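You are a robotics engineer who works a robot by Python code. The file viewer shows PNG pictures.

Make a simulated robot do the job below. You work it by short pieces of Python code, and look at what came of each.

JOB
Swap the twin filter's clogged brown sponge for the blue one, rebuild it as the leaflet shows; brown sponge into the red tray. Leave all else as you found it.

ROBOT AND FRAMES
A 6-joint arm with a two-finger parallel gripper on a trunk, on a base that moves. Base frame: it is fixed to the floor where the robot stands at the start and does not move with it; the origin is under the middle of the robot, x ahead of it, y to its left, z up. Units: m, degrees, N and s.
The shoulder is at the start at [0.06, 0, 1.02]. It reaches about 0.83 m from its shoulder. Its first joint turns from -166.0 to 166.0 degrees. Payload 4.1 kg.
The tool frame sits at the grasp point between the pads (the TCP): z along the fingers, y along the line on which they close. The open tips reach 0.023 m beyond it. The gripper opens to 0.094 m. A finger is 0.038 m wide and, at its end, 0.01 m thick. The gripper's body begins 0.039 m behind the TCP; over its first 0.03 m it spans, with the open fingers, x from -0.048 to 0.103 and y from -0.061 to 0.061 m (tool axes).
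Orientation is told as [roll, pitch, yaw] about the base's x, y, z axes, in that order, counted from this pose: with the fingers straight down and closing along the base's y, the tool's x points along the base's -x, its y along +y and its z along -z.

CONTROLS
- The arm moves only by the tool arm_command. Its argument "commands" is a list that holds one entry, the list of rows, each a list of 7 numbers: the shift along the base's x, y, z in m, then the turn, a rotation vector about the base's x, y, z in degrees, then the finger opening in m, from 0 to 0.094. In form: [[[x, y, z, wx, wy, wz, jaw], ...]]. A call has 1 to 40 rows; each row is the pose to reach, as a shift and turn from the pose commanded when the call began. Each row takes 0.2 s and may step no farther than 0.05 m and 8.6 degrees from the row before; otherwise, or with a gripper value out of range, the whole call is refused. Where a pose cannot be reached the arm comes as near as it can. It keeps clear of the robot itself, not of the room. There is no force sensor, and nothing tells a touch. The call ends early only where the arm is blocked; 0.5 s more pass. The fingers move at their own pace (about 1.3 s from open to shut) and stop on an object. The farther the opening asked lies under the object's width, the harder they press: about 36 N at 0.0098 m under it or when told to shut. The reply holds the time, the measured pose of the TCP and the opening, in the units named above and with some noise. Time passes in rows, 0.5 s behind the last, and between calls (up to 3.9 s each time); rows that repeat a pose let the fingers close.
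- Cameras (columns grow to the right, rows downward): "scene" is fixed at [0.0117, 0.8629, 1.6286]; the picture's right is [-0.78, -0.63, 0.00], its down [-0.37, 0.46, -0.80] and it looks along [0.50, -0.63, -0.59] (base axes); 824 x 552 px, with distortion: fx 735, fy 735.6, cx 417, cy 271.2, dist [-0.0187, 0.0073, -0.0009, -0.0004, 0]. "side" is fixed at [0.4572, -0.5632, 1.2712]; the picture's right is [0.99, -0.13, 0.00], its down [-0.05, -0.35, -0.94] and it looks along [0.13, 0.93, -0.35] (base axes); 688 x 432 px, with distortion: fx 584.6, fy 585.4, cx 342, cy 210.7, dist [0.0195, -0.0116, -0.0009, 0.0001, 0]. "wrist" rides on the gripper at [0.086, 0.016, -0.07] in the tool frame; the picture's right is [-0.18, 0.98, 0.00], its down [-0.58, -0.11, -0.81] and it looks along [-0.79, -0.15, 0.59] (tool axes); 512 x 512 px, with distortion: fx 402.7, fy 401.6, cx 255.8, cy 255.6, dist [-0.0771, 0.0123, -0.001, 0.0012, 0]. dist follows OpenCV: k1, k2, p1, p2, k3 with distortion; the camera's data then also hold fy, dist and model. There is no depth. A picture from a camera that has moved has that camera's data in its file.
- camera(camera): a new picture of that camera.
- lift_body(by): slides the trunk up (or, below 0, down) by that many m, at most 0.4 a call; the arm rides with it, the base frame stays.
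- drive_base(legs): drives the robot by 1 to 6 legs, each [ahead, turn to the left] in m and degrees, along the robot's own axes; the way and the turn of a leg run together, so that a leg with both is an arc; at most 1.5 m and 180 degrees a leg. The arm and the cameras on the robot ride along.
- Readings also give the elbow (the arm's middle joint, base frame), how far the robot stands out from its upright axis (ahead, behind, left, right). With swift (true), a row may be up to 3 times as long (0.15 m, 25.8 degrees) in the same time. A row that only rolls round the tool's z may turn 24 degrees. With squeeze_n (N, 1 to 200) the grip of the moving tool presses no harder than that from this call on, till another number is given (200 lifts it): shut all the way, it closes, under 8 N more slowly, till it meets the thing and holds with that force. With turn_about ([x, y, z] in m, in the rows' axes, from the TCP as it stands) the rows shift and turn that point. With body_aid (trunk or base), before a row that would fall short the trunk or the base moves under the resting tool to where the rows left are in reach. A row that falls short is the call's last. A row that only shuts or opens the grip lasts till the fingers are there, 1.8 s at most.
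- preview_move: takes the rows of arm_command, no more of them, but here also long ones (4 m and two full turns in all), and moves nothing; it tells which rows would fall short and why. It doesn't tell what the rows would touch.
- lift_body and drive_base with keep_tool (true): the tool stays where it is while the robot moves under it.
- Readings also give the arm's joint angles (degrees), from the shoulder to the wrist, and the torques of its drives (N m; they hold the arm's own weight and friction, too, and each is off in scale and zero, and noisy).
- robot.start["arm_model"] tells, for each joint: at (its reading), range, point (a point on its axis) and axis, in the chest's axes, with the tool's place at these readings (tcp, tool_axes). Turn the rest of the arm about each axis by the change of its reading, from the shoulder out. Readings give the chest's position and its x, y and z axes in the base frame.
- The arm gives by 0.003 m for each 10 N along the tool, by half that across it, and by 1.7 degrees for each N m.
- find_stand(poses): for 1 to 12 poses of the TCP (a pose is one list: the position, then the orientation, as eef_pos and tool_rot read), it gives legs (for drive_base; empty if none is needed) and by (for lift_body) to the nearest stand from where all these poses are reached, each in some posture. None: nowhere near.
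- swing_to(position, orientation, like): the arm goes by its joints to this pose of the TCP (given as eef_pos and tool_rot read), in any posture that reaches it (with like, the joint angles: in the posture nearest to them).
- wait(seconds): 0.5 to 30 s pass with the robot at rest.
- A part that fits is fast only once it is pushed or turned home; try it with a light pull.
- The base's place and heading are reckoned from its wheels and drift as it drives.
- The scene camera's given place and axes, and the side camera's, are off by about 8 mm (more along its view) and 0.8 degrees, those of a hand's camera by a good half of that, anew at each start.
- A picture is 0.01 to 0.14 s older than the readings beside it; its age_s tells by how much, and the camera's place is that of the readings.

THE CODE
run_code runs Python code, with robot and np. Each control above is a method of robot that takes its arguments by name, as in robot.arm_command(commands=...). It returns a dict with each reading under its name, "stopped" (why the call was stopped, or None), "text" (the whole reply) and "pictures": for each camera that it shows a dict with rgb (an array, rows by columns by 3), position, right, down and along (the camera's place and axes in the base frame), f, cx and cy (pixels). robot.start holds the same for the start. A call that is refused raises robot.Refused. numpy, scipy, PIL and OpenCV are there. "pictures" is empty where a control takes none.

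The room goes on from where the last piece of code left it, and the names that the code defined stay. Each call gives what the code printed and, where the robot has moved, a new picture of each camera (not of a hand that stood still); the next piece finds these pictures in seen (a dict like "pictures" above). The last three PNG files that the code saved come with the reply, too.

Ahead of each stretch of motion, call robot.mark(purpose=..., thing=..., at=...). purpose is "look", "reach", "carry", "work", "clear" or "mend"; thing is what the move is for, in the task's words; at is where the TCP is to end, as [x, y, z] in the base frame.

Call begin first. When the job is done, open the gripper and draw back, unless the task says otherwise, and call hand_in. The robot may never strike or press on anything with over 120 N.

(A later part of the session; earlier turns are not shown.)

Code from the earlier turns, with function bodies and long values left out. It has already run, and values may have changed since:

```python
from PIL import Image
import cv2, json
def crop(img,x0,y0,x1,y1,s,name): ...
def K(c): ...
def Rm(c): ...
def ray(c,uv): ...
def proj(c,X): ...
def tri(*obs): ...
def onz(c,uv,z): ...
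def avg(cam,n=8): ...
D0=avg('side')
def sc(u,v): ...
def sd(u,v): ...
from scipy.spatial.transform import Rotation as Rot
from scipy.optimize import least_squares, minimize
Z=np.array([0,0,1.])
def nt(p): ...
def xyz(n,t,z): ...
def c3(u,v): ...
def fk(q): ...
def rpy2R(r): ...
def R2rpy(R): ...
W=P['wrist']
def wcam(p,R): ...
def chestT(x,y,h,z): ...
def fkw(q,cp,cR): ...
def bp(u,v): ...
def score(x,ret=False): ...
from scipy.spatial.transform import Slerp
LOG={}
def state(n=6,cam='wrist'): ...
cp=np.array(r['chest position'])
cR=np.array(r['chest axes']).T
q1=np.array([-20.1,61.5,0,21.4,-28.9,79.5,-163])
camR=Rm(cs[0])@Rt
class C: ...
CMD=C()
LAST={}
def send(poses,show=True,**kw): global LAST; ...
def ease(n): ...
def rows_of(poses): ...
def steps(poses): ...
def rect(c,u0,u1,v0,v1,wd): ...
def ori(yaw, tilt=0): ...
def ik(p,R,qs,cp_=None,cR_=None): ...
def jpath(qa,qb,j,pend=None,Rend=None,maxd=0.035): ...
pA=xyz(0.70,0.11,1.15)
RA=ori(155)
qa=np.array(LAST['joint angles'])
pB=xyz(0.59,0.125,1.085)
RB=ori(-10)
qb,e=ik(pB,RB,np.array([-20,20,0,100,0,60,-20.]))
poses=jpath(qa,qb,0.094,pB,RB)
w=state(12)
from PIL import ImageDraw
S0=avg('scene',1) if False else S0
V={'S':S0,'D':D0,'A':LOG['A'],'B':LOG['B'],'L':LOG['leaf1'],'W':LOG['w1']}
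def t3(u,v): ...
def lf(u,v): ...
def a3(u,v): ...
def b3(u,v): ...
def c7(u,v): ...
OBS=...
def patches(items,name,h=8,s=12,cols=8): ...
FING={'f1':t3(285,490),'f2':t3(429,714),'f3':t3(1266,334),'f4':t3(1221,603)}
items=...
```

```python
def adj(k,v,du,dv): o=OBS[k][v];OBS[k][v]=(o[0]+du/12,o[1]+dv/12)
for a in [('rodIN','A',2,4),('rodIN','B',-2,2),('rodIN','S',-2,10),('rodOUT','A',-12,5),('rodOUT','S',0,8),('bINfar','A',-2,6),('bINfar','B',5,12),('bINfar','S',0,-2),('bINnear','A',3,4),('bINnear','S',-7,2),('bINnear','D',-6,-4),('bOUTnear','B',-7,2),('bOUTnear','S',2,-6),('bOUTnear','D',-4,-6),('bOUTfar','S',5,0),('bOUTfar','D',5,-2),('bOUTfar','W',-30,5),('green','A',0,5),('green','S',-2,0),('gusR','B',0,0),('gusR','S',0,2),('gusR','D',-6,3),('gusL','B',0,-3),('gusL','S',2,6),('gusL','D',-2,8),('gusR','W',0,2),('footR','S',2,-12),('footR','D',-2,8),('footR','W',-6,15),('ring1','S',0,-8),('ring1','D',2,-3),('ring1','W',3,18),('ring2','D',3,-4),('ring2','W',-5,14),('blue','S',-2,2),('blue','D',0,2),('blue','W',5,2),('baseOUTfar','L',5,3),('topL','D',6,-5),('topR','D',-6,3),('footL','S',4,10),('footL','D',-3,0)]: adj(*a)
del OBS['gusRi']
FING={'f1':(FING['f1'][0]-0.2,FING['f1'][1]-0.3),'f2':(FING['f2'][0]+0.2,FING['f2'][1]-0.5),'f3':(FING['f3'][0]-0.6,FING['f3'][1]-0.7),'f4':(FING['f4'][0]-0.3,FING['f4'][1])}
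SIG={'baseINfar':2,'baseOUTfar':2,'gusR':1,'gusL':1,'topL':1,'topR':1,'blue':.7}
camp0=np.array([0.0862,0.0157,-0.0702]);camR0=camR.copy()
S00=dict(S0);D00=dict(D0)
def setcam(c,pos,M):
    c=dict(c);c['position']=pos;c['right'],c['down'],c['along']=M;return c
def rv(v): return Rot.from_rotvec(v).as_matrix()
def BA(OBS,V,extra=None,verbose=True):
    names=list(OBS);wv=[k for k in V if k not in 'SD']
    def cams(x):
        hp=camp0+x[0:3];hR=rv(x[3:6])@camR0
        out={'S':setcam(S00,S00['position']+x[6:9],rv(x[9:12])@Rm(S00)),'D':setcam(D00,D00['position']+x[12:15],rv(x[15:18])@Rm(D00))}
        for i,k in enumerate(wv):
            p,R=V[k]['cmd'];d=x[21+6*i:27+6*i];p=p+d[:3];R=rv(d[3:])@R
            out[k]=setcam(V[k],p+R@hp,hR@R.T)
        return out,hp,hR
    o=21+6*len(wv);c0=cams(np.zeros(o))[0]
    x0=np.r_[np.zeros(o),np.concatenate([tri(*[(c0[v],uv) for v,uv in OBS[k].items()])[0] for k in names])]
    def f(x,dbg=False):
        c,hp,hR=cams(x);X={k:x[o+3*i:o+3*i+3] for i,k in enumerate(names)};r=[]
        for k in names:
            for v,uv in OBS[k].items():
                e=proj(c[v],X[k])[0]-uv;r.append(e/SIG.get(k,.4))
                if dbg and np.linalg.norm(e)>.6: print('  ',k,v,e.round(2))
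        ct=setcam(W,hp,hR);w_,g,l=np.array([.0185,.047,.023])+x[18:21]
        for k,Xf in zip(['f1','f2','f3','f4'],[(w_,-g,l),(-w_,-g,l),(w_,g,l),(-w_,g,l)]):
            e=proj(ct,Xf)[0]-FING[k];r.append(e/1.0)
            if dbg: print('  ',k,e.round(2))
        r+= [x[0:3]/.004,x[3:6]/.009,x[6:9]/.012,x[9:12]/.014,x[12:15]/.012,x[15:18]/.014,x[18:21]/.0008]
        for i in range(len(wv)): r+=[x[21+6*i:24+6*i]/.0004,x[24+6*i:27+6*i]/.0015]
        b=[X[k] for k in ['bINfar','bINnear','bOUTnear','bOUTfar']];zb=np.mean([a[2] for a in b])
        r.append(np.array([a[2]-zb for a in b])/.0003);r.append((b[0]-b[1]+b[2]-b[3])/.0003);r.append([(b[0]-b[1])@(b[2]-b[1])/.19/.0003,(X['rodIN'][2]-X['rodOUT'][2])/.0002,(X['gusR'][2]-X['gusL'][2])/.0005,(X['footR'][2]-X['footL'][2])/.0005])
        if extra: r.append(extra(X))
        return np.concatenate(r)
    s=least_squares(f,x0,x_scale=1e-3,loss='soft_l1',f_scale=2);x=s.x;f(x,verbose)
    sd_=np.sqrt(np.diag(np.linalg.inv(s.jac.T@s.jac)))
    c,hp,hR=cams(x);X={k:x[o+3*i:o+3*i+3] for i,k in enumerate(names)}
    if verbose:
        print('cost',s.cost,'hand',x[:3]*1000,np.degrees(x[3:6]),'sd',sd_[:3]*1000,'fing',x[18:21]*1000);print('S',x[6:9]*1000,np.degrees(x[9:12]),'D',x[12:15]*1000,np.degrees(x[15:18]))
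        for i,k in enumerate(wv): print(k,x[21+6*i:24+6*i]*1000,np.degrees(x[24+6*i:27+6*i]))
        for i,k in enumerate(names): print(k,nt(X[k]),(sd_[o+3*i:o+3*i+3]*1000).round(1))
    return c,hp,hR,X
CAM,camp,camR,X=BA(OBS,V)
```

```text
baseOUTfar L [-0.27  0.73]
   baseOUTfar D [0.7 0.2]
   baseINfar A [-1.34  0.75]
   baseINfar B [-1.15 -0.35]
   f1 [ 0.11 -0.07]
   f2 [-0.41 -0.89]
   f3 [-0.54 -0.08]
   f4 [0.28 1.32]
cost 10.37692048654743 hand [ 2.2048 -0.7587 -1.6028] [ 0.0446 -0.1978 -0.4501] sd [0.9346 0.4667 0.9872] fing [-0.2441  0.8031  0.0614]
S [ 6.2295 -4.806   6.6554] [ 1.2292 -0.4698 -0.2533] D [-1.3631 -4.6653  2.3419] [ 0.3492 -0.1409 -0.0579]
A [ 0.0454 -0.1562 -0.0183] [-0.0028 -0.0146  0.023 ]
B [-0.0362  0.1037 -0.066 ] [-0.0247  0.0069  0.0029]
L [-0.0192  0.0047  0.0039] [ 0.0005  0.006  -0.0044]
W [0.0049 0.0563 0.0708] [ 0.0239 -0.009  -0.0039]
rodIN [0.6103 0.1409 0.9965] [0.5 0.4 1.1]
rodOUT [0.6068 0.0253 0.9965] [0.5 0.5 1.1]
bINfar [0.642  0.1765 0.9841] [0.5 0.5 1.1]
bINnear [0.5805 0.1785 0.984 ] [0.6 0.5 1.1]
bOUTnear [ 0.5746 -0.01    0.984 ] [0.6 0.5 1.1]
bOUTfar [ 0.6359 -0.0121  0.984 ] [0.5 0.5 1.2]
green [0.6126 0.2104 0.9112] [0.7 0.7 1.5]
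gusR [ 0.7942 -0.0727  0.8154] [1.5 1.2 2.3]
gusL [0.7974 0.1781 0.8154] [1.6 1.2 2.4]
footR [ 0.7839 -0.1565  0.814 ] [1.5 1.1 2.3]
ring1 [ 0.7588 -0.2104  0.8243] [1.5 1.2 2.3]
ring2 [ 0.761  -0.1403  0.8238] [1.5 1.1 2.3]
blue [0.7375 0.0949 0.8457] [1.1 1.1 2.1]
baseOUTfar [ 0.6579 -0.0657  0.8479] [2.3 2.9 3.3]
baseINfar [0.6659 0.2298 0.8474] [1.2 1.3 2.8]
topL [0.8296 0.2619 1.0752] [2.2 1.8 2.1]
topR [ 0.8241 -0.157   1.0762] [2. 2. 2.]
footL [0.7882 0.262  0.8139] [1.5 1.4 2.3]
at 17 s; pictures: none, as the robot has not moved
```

```python
def circ(c,r,n=72,ax=None):
    a=np.linspace(0,2*np.pi,n+1)
    if ax is None: u,v=np.array([1,0,0.]),np.array([0,1,0.])
    else:
        u=np.cross(ax,[0,1,0.]);u/=np.linalg.norm(u);v=np.cross(ax,u)
    return np.array(c)+r*(np.cos(a)[:,None]*u+np.sin(a)[:,None]*v)
def at(p,z): return np.array([p[0],p[1],z])
def over(c,box,s,name,curves=(),gain=1.0,dots=True):
    x0,y0,x1,y1=box;a=np.clip(255*(c['rgb'][y0:y1,x0:x1]/255.)**(1/gain),0,255).astype(np.uint8)
    im=Image.fromarray(a).resize(((x1-x0)*s,(y1-y0)*s),Image.LANCZOS);d=ImageDraw.Draw(im)
    cols=[(255,0,255),(0,255,255),(255,255,0),(255,60,60),(0,255,0),(255,255,255)]
    for i,cv in enumerate(curves):
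        uv=(proj(c,cv)-[x0,y0]+.5)*s-.5
        if dots:
            for u,v in uv: d.ellipse([u-1,v-1,u+1,v+1],fill=cols[i%6])
        else: d.line([tuple(p) for p in uv],fill=cols[i%6])
    if name: im.save(name)
    return im
def side_by(ims,name):
    im=Image.new('RGB',(sum(i.width for i in ims),max(i.height for i in ims)));x=0
    for i in ims: im.paste(i,(x,0));x+=i.width
    im.save(name)
RI,RO=X['rodIN'].copy(),X['rodOUT'].copy()
nut=lambda p:[circ(at(p,.9985),.014),circ(at(p,.988),.014),circ(at(p,.9985),.0048,24),circ(at(p,.9965),.003,24)]
side_by([over(CAM['A'],(265,115,325,175),8,None,nut(RI),1.6),over(CAM['B'],(266,60,346,140),8,None,nut(RI),1.6),over(CAM['D'],(340,185,380,225),10,None,nut(RO),1.6)],'a.png')
def scale(c,p,r,zs):
    d=c['position']-p;d[2]=0;d/=np.linalg.norm(d);return np.array([at(p+d*r,z) for z in zs])
zs=np.arange(.84,1.001,.01)
side_by([over(CAM['D'],(305,170,395,320),7,None,[scale(CAM['D'],RI,.023,zs),scale(CAM['D'],RO,.023,zs),circ(at(RO,.968),.028),circ(at(RO,.848),.032)],1.3),over(CAM['S'],(330,270,410,390),9,None,[scale(CAM['S'],RI,.023,zs),circ(at(RI,.848),.032),circ(at(RI,.888),.023)],1.3)],'b.png')
BL=X['blue']
side_by([over(CAM['D'],(390,250,440,300),14,None,[circ(BL,.023),circ(at(BL,.813),.023),circ(BL,.0048,24)],1.3),over(CAM['S'],(290,305,340,355),14,None,[circ(BL,.023),circ(at(BL,.813),.023),circ(BL,.0048,24)],1.3)],'c.png')
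```

```text
at 17 s; pictures: a.png, b.png, c.png
```

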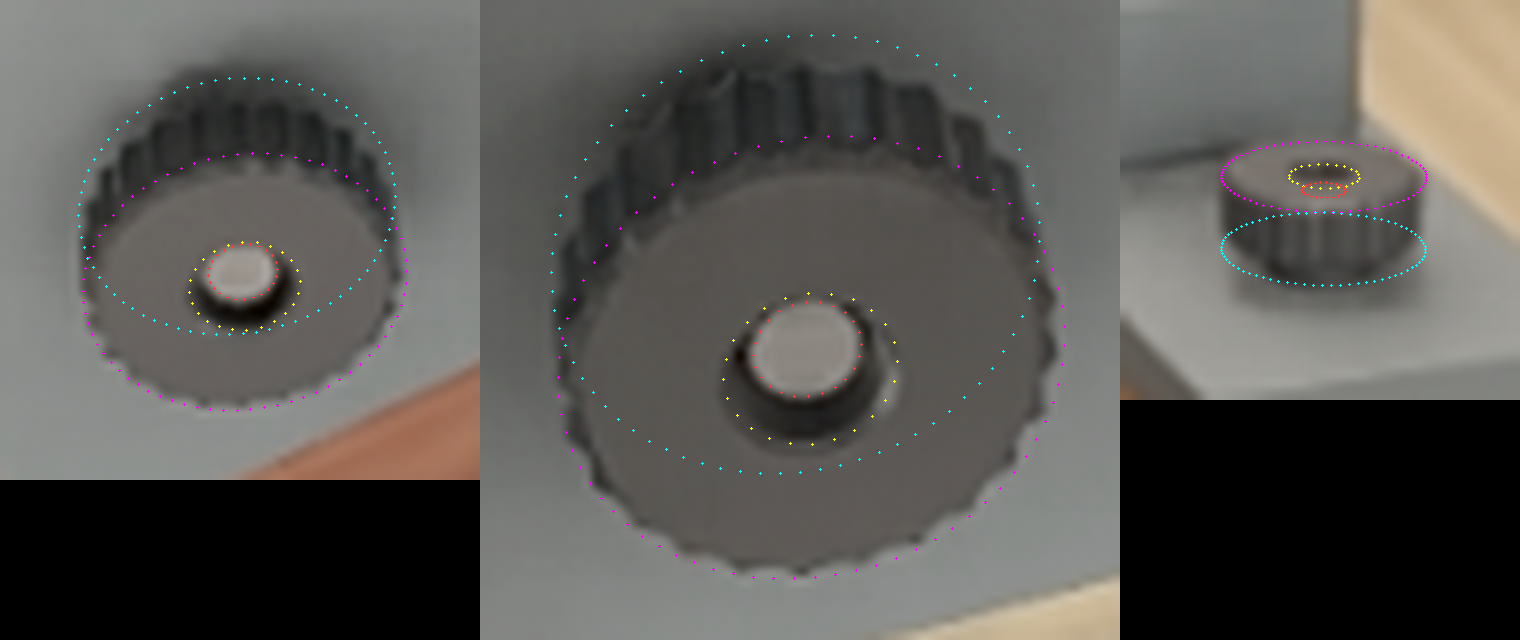

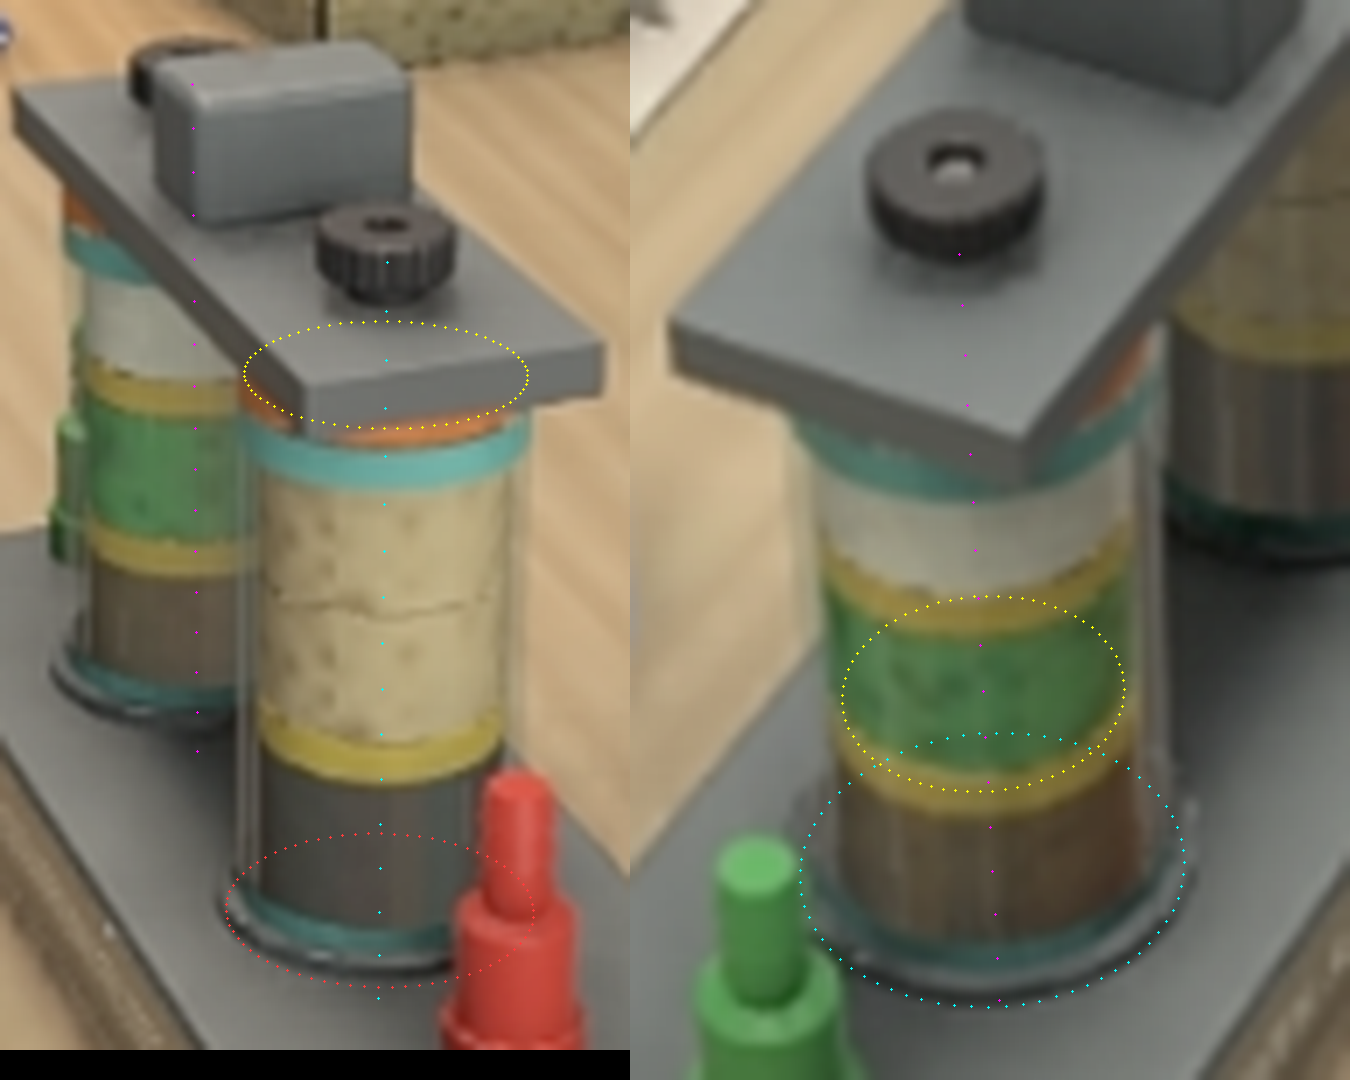

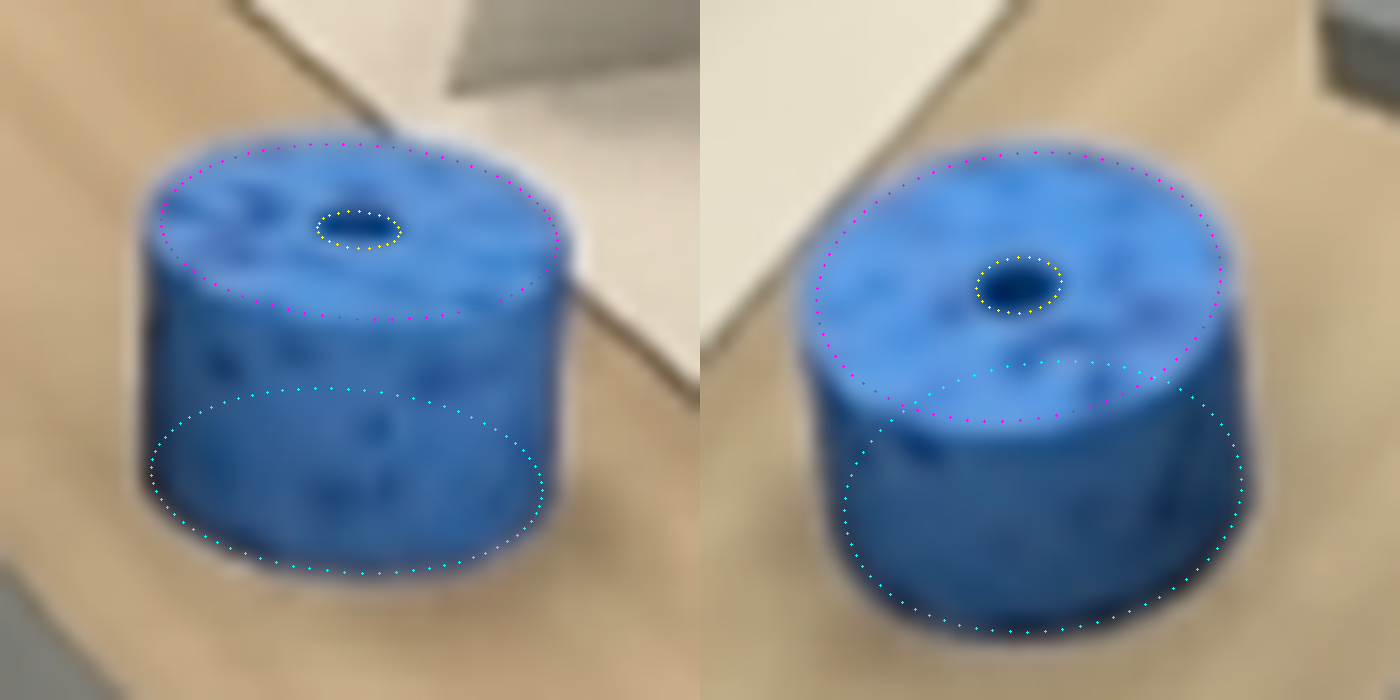

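```python
def WP(p,R=None,j=None,v=0.04,b=0.02): return dict(p=np.array(p,float),R=R,j=j,v=v,b=b)
def plan(wps,acc=0.012):
    Ps=[CMD.p];Rs=[CMD.R];Js=[CMD.j]
    for w in wps:
        Ps.append(w['p']);Rs.append(Rs[-1] if w['R'] is None else w['R']);Js.append(Js[-1] if w['j'] is None else w['j'])
    n=len(wps);L=[max(np.linalg.norm(Ps[i+1]-Ps[i]),1e-6) for i in range(n)]
    sl=Slerp(np.arange(n+1),Rot.from_matrix(np.array(Rs)));M=200
    us=np.linspace(0,n,n*M+1);PP=np.array([np.interp(us,np.arange(n+1),[p[k] for p in Ps]) for k in range(3)]).T
    for i in range(1,n):
        b=min(wps[i-1]['b'],.48*L[i-1],.48*L[i])
        if b<1e-4: continue
        u0,u1=i-b/L[i-1],i+b/L[i];a=Ps[i]+(Ps[i-1]-Ps[i])*b/L[i-1];c=Ps[i]+(Ps[i+1]-Ps[i])*b/L[i]
        m=(us>u0)&(us<u1);u=us[m];t=np.where(u<i,.5*(u-u0)/(i-u0),.5+.5*(u-i)/(u1-i))[:,None]
        PP[m]=(1-t)**2*a+2*t*(1-t)*Ps[i]+t*t*c
    RR=sl(us);dl=np.linalg.norm(np.diff(PP,axis=0),axis=1);da=np.degrees((RR[1:]*RR[:-1].inv()).magnitude())
    JJ=np.interp(us,np.arange(n+1),Js);dj=np.abs(np.diff(JJ))
    ds=np.maximum.reduce([dl,da*0.04/7.6,dj*0.04/0.016,np.full(len(dl),1e-9)])
    seg=np.minimum((us[:-1]+1e-9).astype(int),n-1)
    v=np.minimum(0.04,np.array([wps[s]['v'] for s in seg])*ds/np.maximum(dl,1e-9))
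    v[0]=min(v[0],acc/2);v[-1]=min(v[-1],acc/3)
    for i in range(1,n):
        if wps[i-1]['b']<1e-4: v[i*M]=min(v[i*M],acc/3)
    for i in range(1,len(v)): v[i]=min(v[i],np.sqrt(v[i-1]**2+2*acc*ds[i]))
    for i in range(len(v)-2,-1,-1): v[i]=min(v[i],np.sqrt(v[i+1]**2+2*acc*ds[i]))
    tt=np.r_[0,np.cumsum(ds/v)];k=max(1,int(np.ceil(tt[-1])))
    while True:
        uu=np.clip(np.interp(np.linspace(0,tt[-1],k+1)[1:],tt,us),0,n)
        out=[(np.array([np.interp(u,us,PP[:,a]) for a in range(3)]),sl(u).as_matrix(),float(np.interp(u,us,JJ))) for u in uu]
        a,b=steps(out[:40])
        if a<0.049 and b<8.5: return out
        k+=1
ERR=[]
def go(wps,tail=None,**kw):
    ps=plan(wps)
    if tail is not None: ps.append((ps[-1][0],ps[-1][1],tail))
    r=send(ps,**kw);return r
def grip(j,**kw): return send([(CMD.p,CMD.R,j)],**kw)
def snap(name,n=8,fixed=True):
    w=state(n);w['cmd']=(CMD.p.copy(),CMD.R.copy());w['meas']=(np.array(LAST['eef_pos']),rpy2R(LAST['tool_rot']))
    w=setcam(w,CMD.p+CMD.R@camp,camR@CMD.R.T);LOG[name]=w
    if fixed:
        for k,cn in (('S','scene'),('D','side')):
            c=dict(CAM[k]);c['rgb']=avg(cn,n)['rgb'];w[k]=c
    return w
robot.mark(purpose='reach',thing='thumb nut',at=list(at(RI,1.011)))
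go([WP(at(RI,1.045),ori(-10),0.05),WP(at(RI,1.011),None,0.045,v=0.012)])
w=snap('n1_pre')
over(w,(128,120,400,340),4,'a.png',nut(RI),1.6)
over(w['D'],(290,120,400,240),8,'b.png',[],1.3)
```

```text
t 19.4 ntz [0.6092 0.1407 1.0103] err mm [-1.1 -0.2 -0.7] rot [-0.1, -0.1, 4.1] open 0.0493 q [-23.2, 25.5, 0.0, 114.2, -0.2, 40.2, 33.2] tq [-0.01, -13.75, 0.15, -6.43, 0.03, 0.06, 0.04]
at 19 s; pictures: scene, wrist, side, a.png, b.png
```

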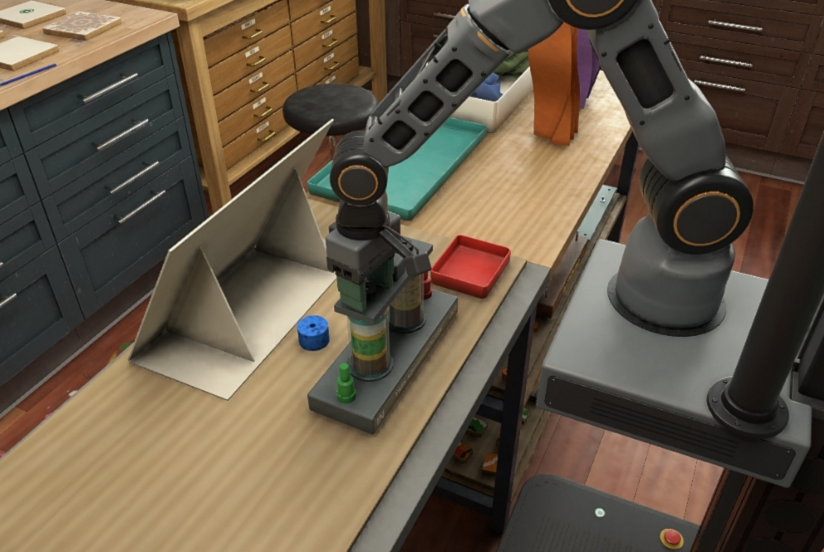

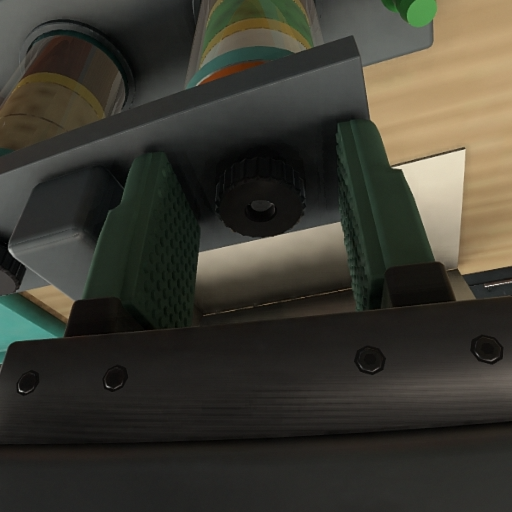

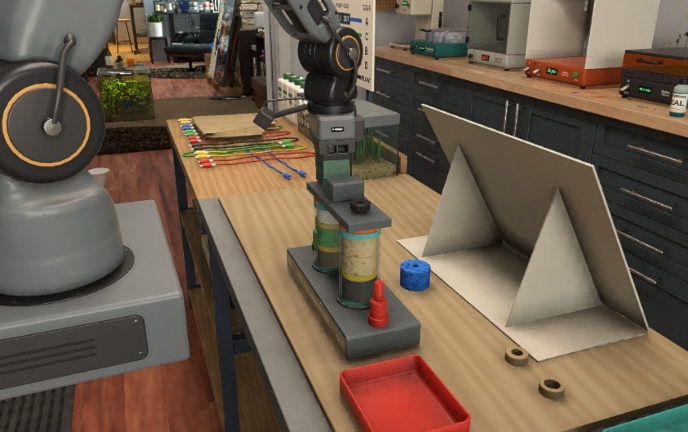

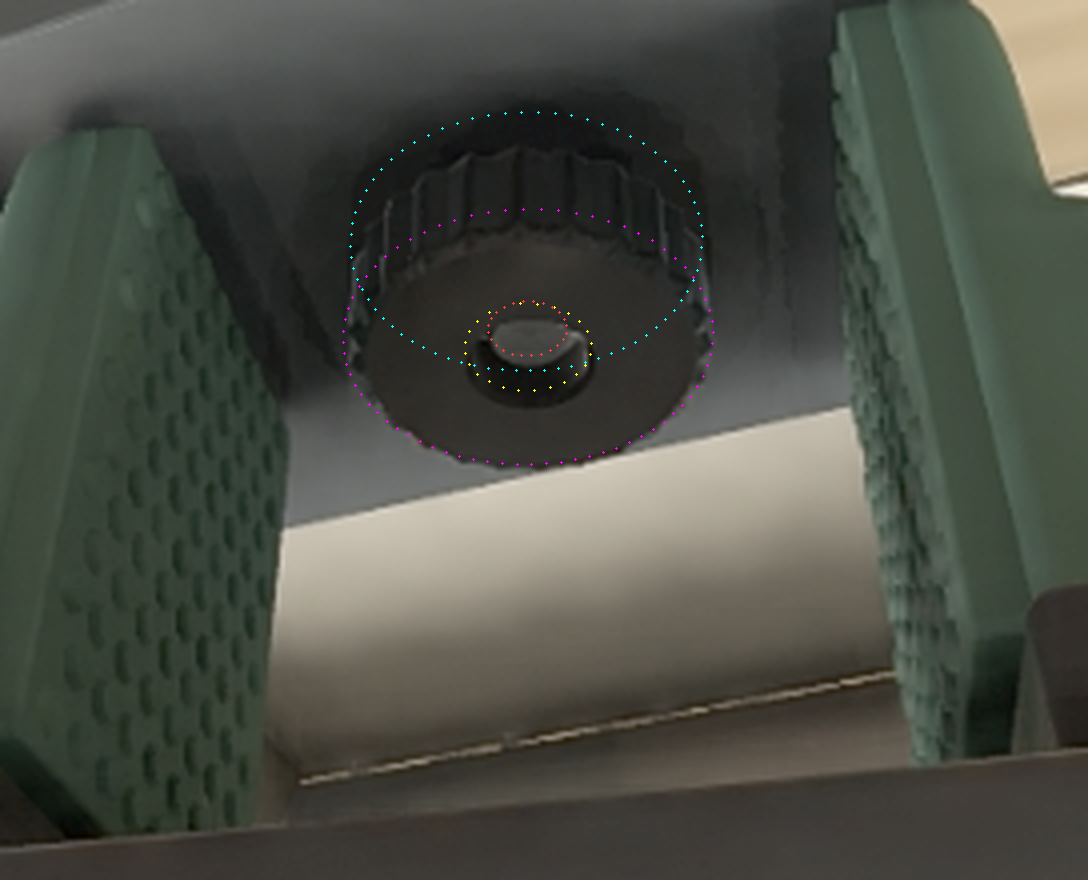

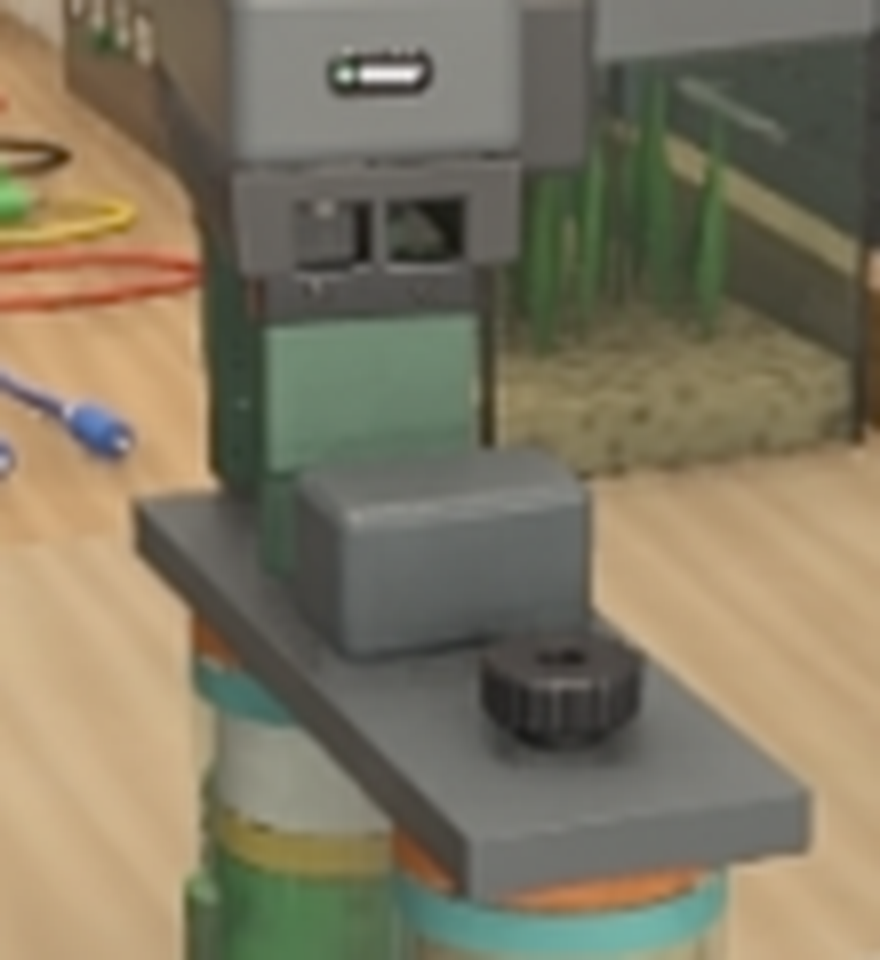

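```python
grip(0.0,squeeze_n=20)
w0=snap('n1_grip')
robot.mark(purpose='work',thing='thumb nut',at=list(at(RI,1.014)))
go([WP(at(RI,1.014),v=0.002)])
w=snap('n1_pull')
side_by([over(w0,(180,120,350,280),4,None,[],1.8),over(w,(180,120,350,280),4,None,[],1.8)],'a.png')
side_by([over(w0['D'],(280,150,430,370),4,None,[],1.3),over(w['D'],(280,150,430,370),4,None,[],1.3)],'b.png')
```

```text
t 21.2 ntz [0.6092 0.1407 1.0101] err mm [-1.1 -0.2 -0.9] rot [-0.1, -0.1, 4.1] open 0.0266 q [-23.2, 25.5, 0.0, 114.2, -0.2, 40.2, 33.3] tq [0.1, -15.15, -0.04, -7.01, 0.13, -0.13, -0.07]
t 21.8 ntz [0.6094 0.1408 1.0101] err mm [-1.  -0.1 -3.9] rot [-0.2, 0.1, 4.0] open 0.0266 q [-23.1, 25.5, 0.0, 114.1, -0.1, 40.5, 33.1] tq [1.46, -19.63, -0.04, -9.52, -0.19, -0.21, -0.08]
at 22 s; pictures: scene, wrist, side, a.png, b.png
```

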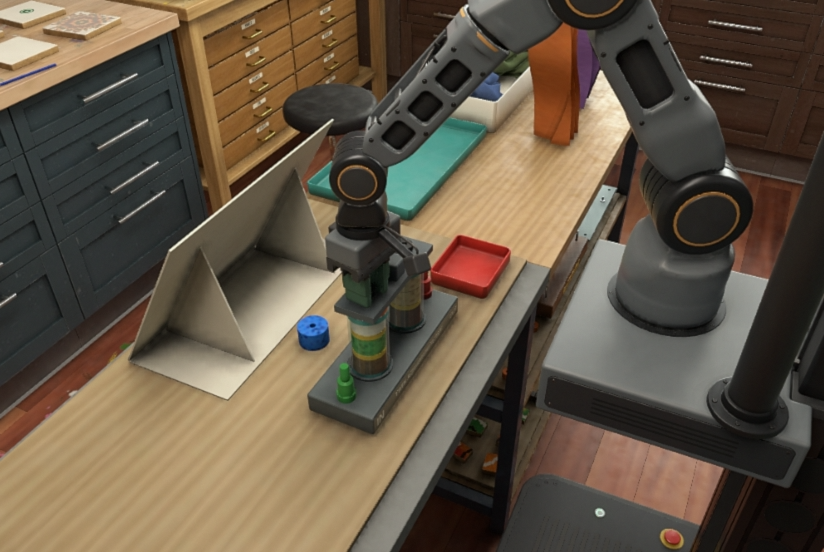

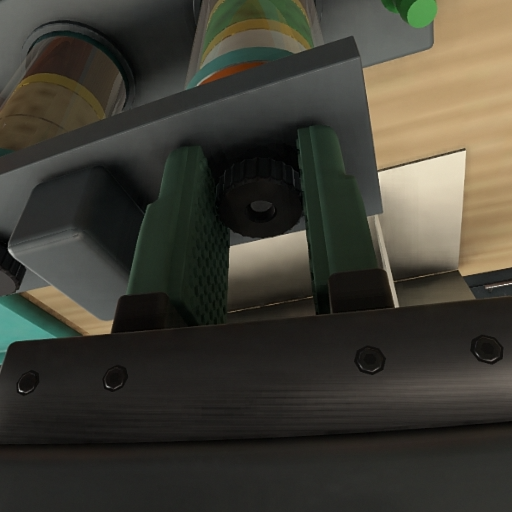

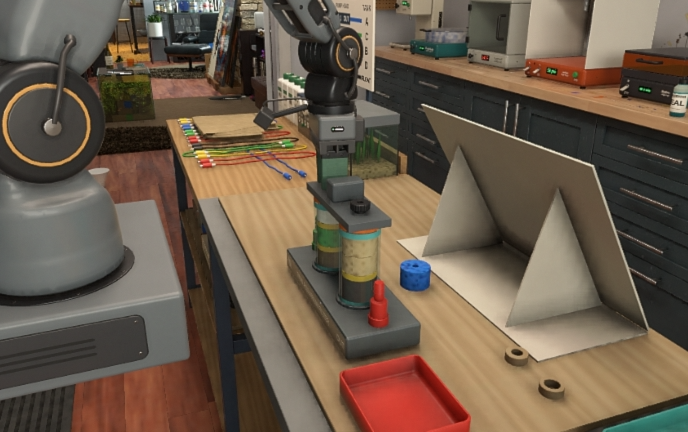

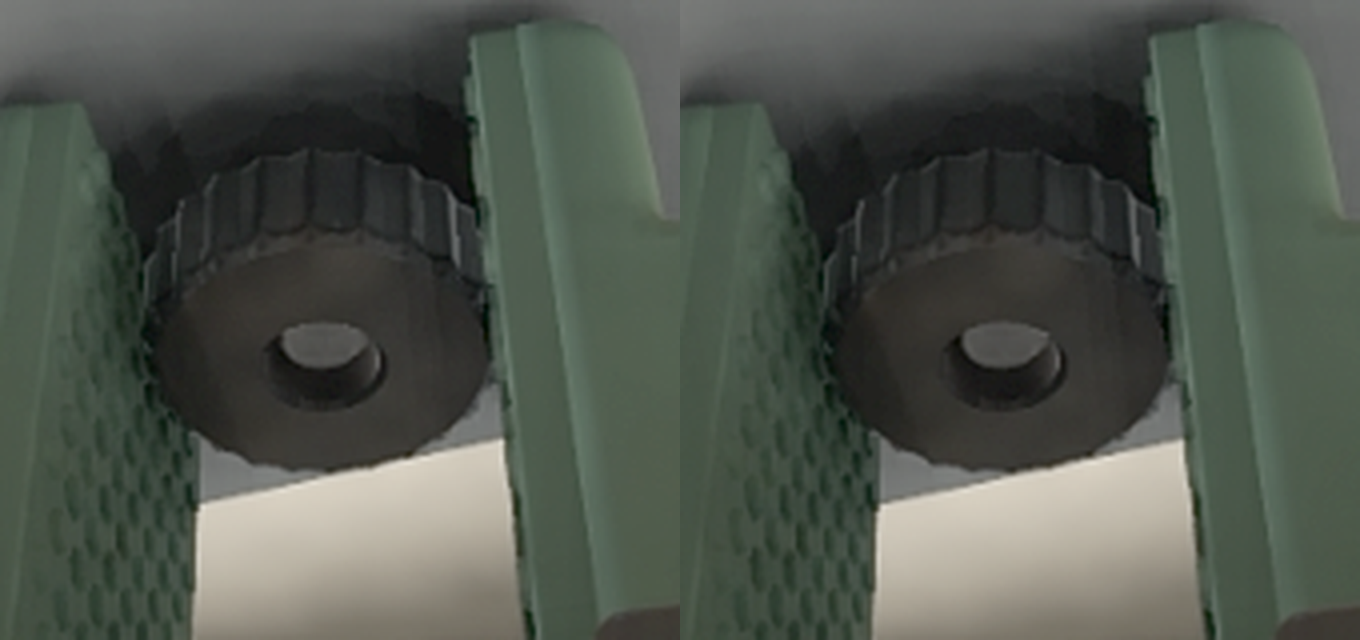

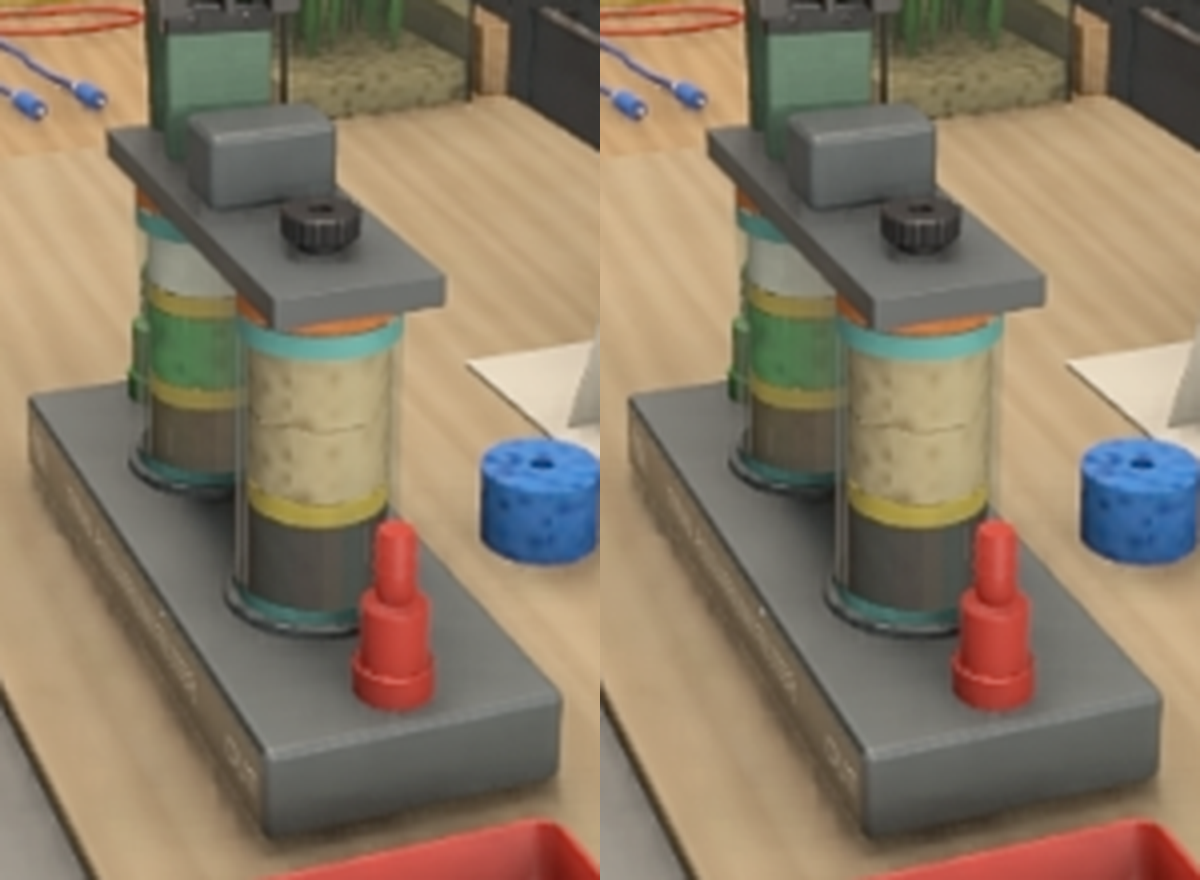

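```python
def roll(dyaw,dz=0,step=20,p=None,**kw):
    n=int(np.ceil(abs(dyaw)/step));p1=(CMD.p if p is None else p)+dz*Z
    ps=[(CMD.p+(p1-CMD.p)*s,Rot.from_euler('z',dyaw*s,degrees=True).as_matrix()@CMD.R,CMD.j) for s in np.linspace(0,1,n+1)[1:]]
    return send(ps,**kw)
roll(60,-0.0015,step=8)
w=snap('n1_t60')
over(w,(128,100,400,320),4,'a.png',[],1.8)
side_by([over(w0['D'],(280,150,430,370),4,None,[],1.3),over(w['D'],(280,150,430,370),4,None,[],1.3)],'b.png')
```

```text
t 23.9 ntz [0.6087 0.1399 1.0125] err mm [-1.6 -1.   0. ] rot [0.0, 0.1, 64.1] open 0.0266 q [-23.0, 25.5, 0.0, 114.1, -0.1, 40.4, -27.0] tq [0.18, -17.13, -0.08, -8.57, 0.26, -0.6, -0.05]
at 24 s; pictures: scene, wrist, side, a.png, b.png
```

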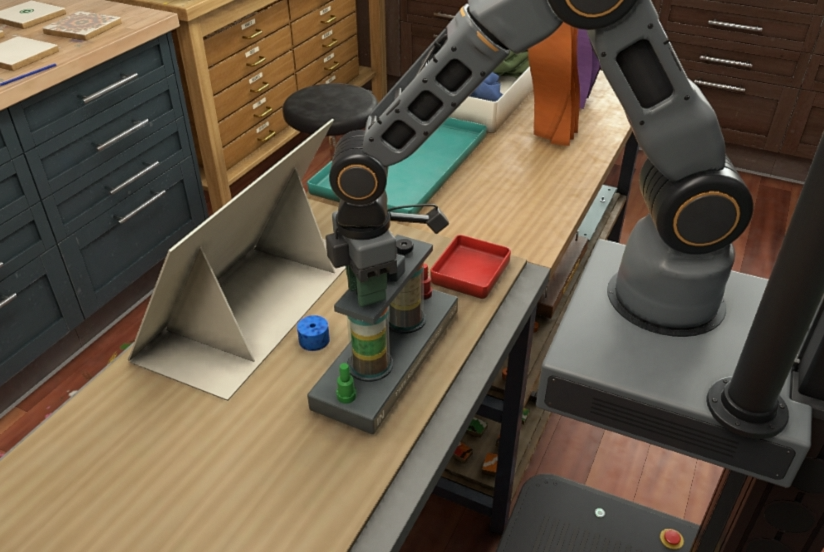

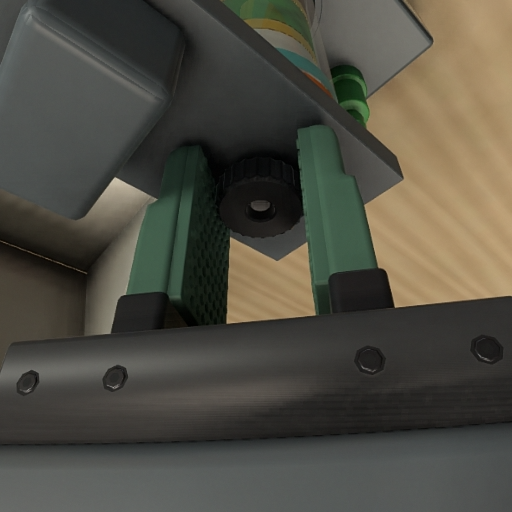

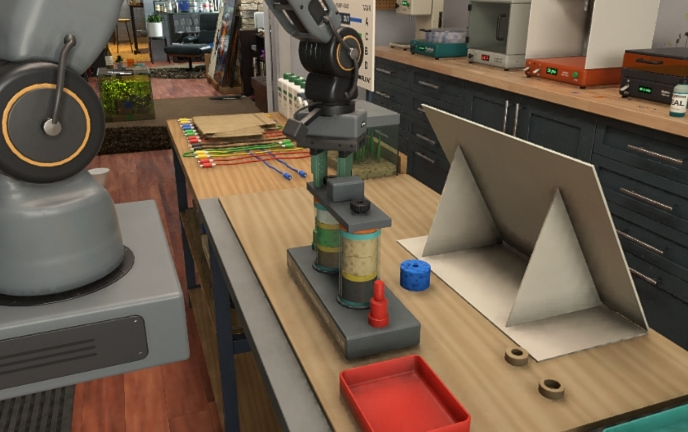

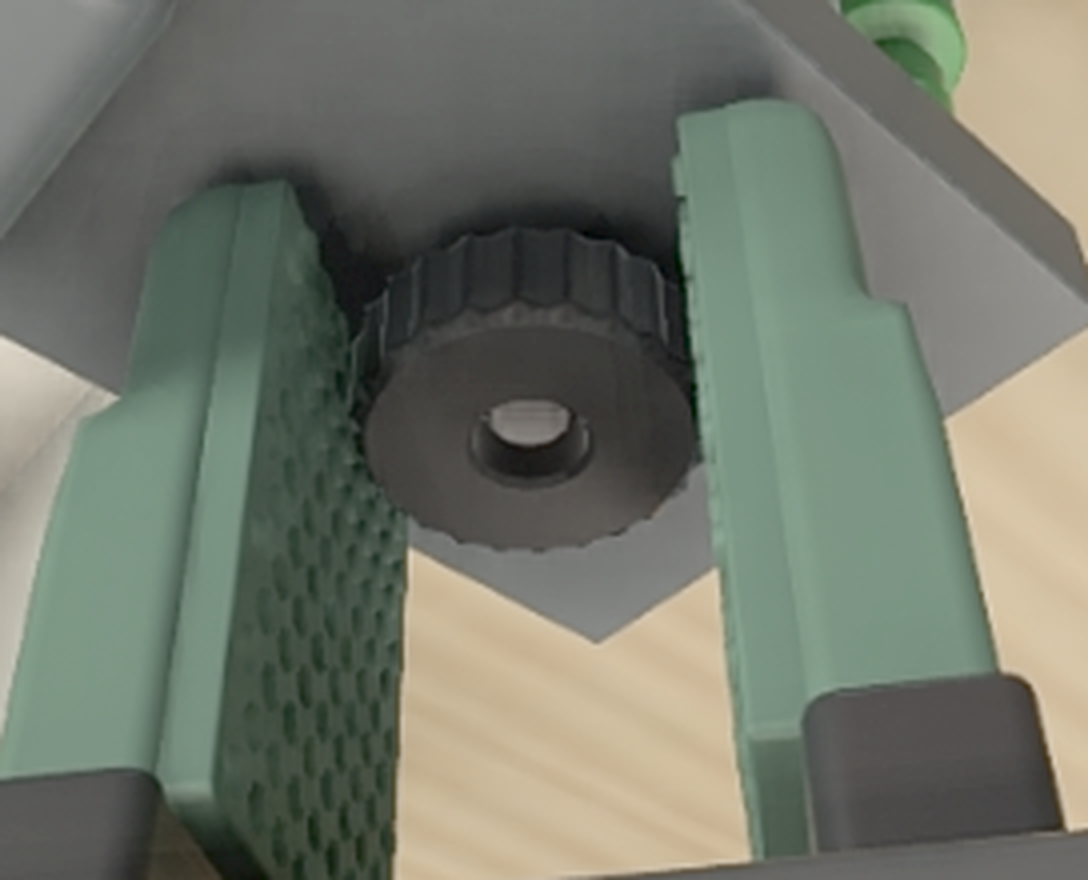

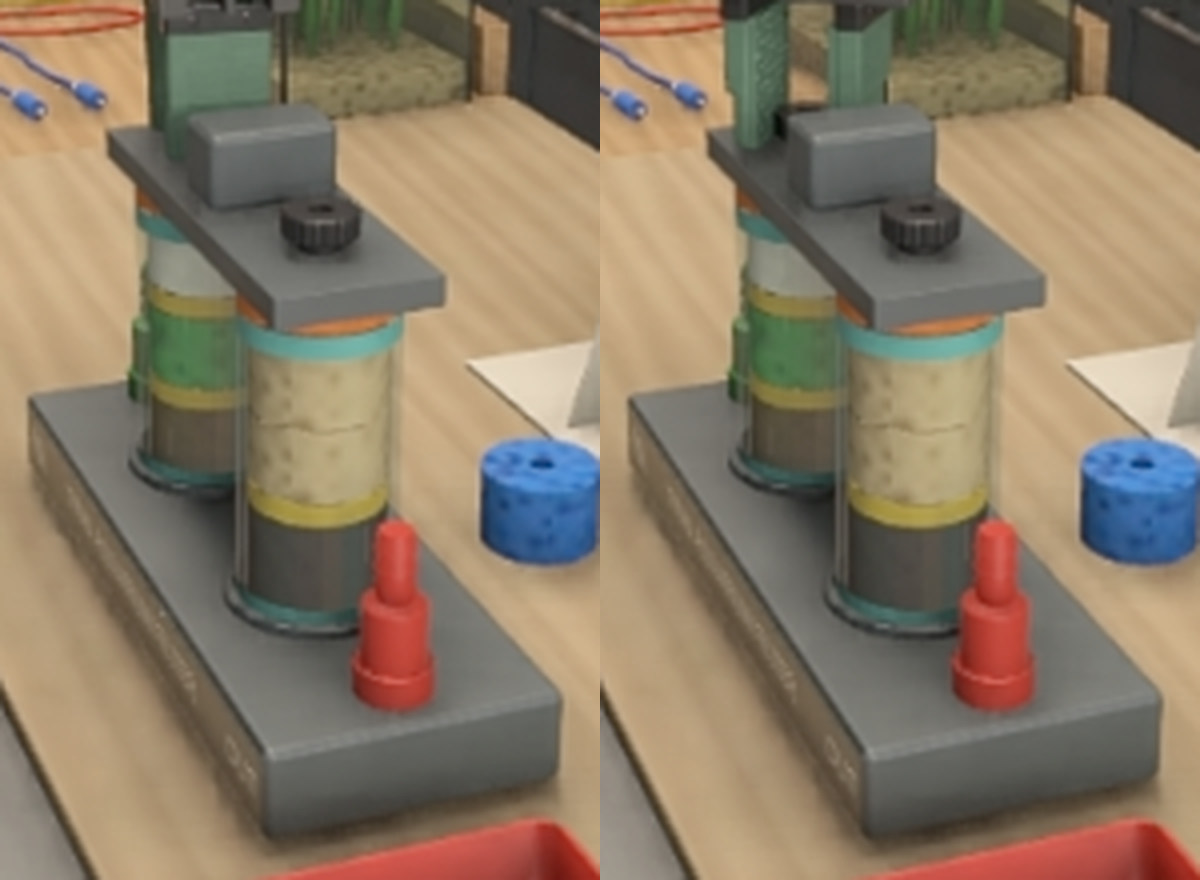

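```python
roll(140,0.0005,step=20)
w=snap('n1_t200')
side_by([over(LOG[k],(215,150,310,245),5,None,[],2.0) for k in ('n1_grip','n1_t60','n1_t200')],'a.png')
```

```text
t 25.8 ntz [0.6106 0.1407 1.013 ] err mm [ 0.3 -0.2  0. ] rot [0.1, 0.1, -155.9] open 0.0266 q [-23.0, 25.5, 0.0, 113.9, -0.1, 40.6, -166.9] tq [0.06, -17.65, -0.35, -7.32, 0.13, 0.43, -0.01]
at 26 s; pictures: scene, wrist, side, a.png
```

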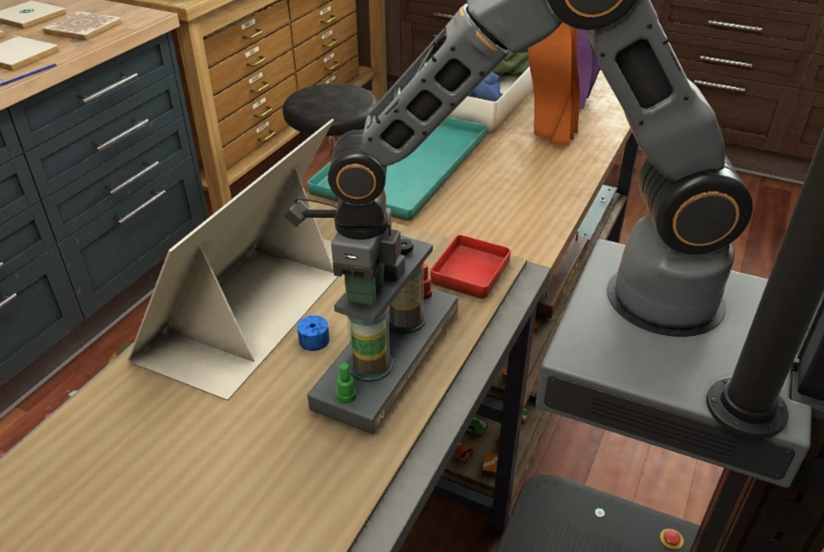

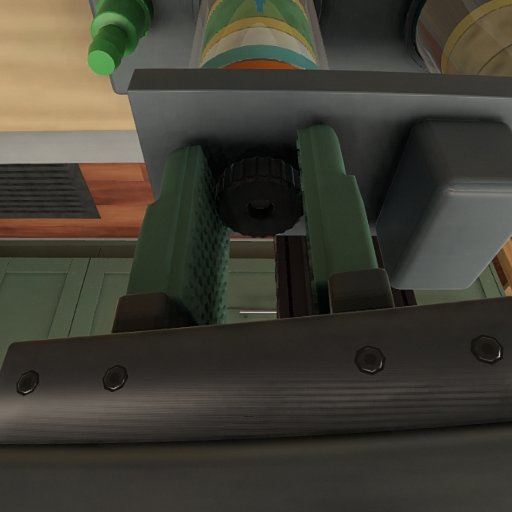

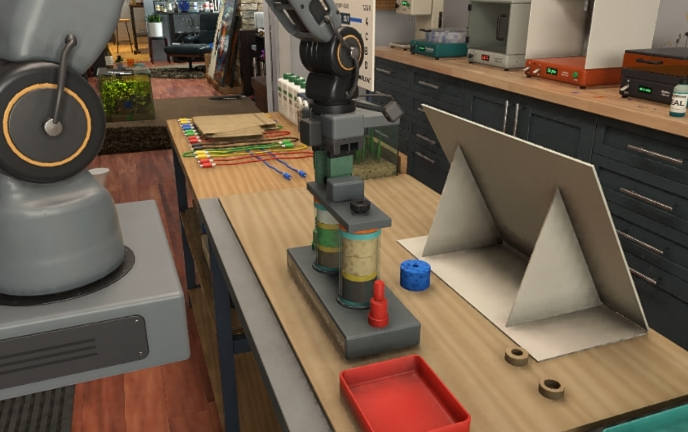

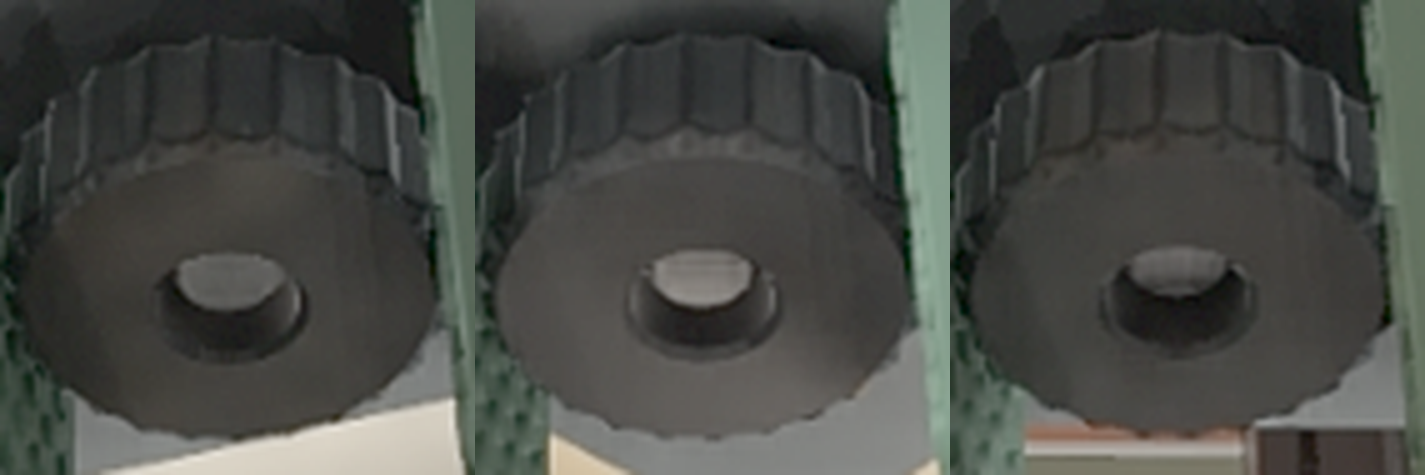

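```python
go([WP(at(RI,1.0155),v=0.002)])
w=snap('n1_t200p')
side_by([over(LOG[k],(215,150,310,245),5,None,[],2.0) for k in ('n1_grip','n1_t200','n1_t200p')],'a.png')
BR=np.array([X[k] for k in ['bINfar','bINnear','bOUTnear','bOUTfar','bINfar']])
def dense(Pn,n=60): return np.concatenate([np.linspace(Pn[i],Pn[i+1],n) for i in range(len(Pn)-1)])
side_by([over(LOG[k],(80,20,420,280),2,None,[dense(BR)],1.6) for k in ('n1_t200','n1_t200p')],'b.png')
```

```text
t 26.3 ntz [0.6106 0.1407 1.013 ] err mm [ 0.3 -0.2 -2.5] rot [0.1, 0.0, -156.1] open 0.0266 q [-23.1, 25.5, 0.0, 113.9, -0.1, 40.7, -166.7] tq [-0.17, -19.86, 0.14, -9.96, -0.11, 0.14, 0.03]
at 26 s; pictures: scene, wrist, side, a.png, b.png
```

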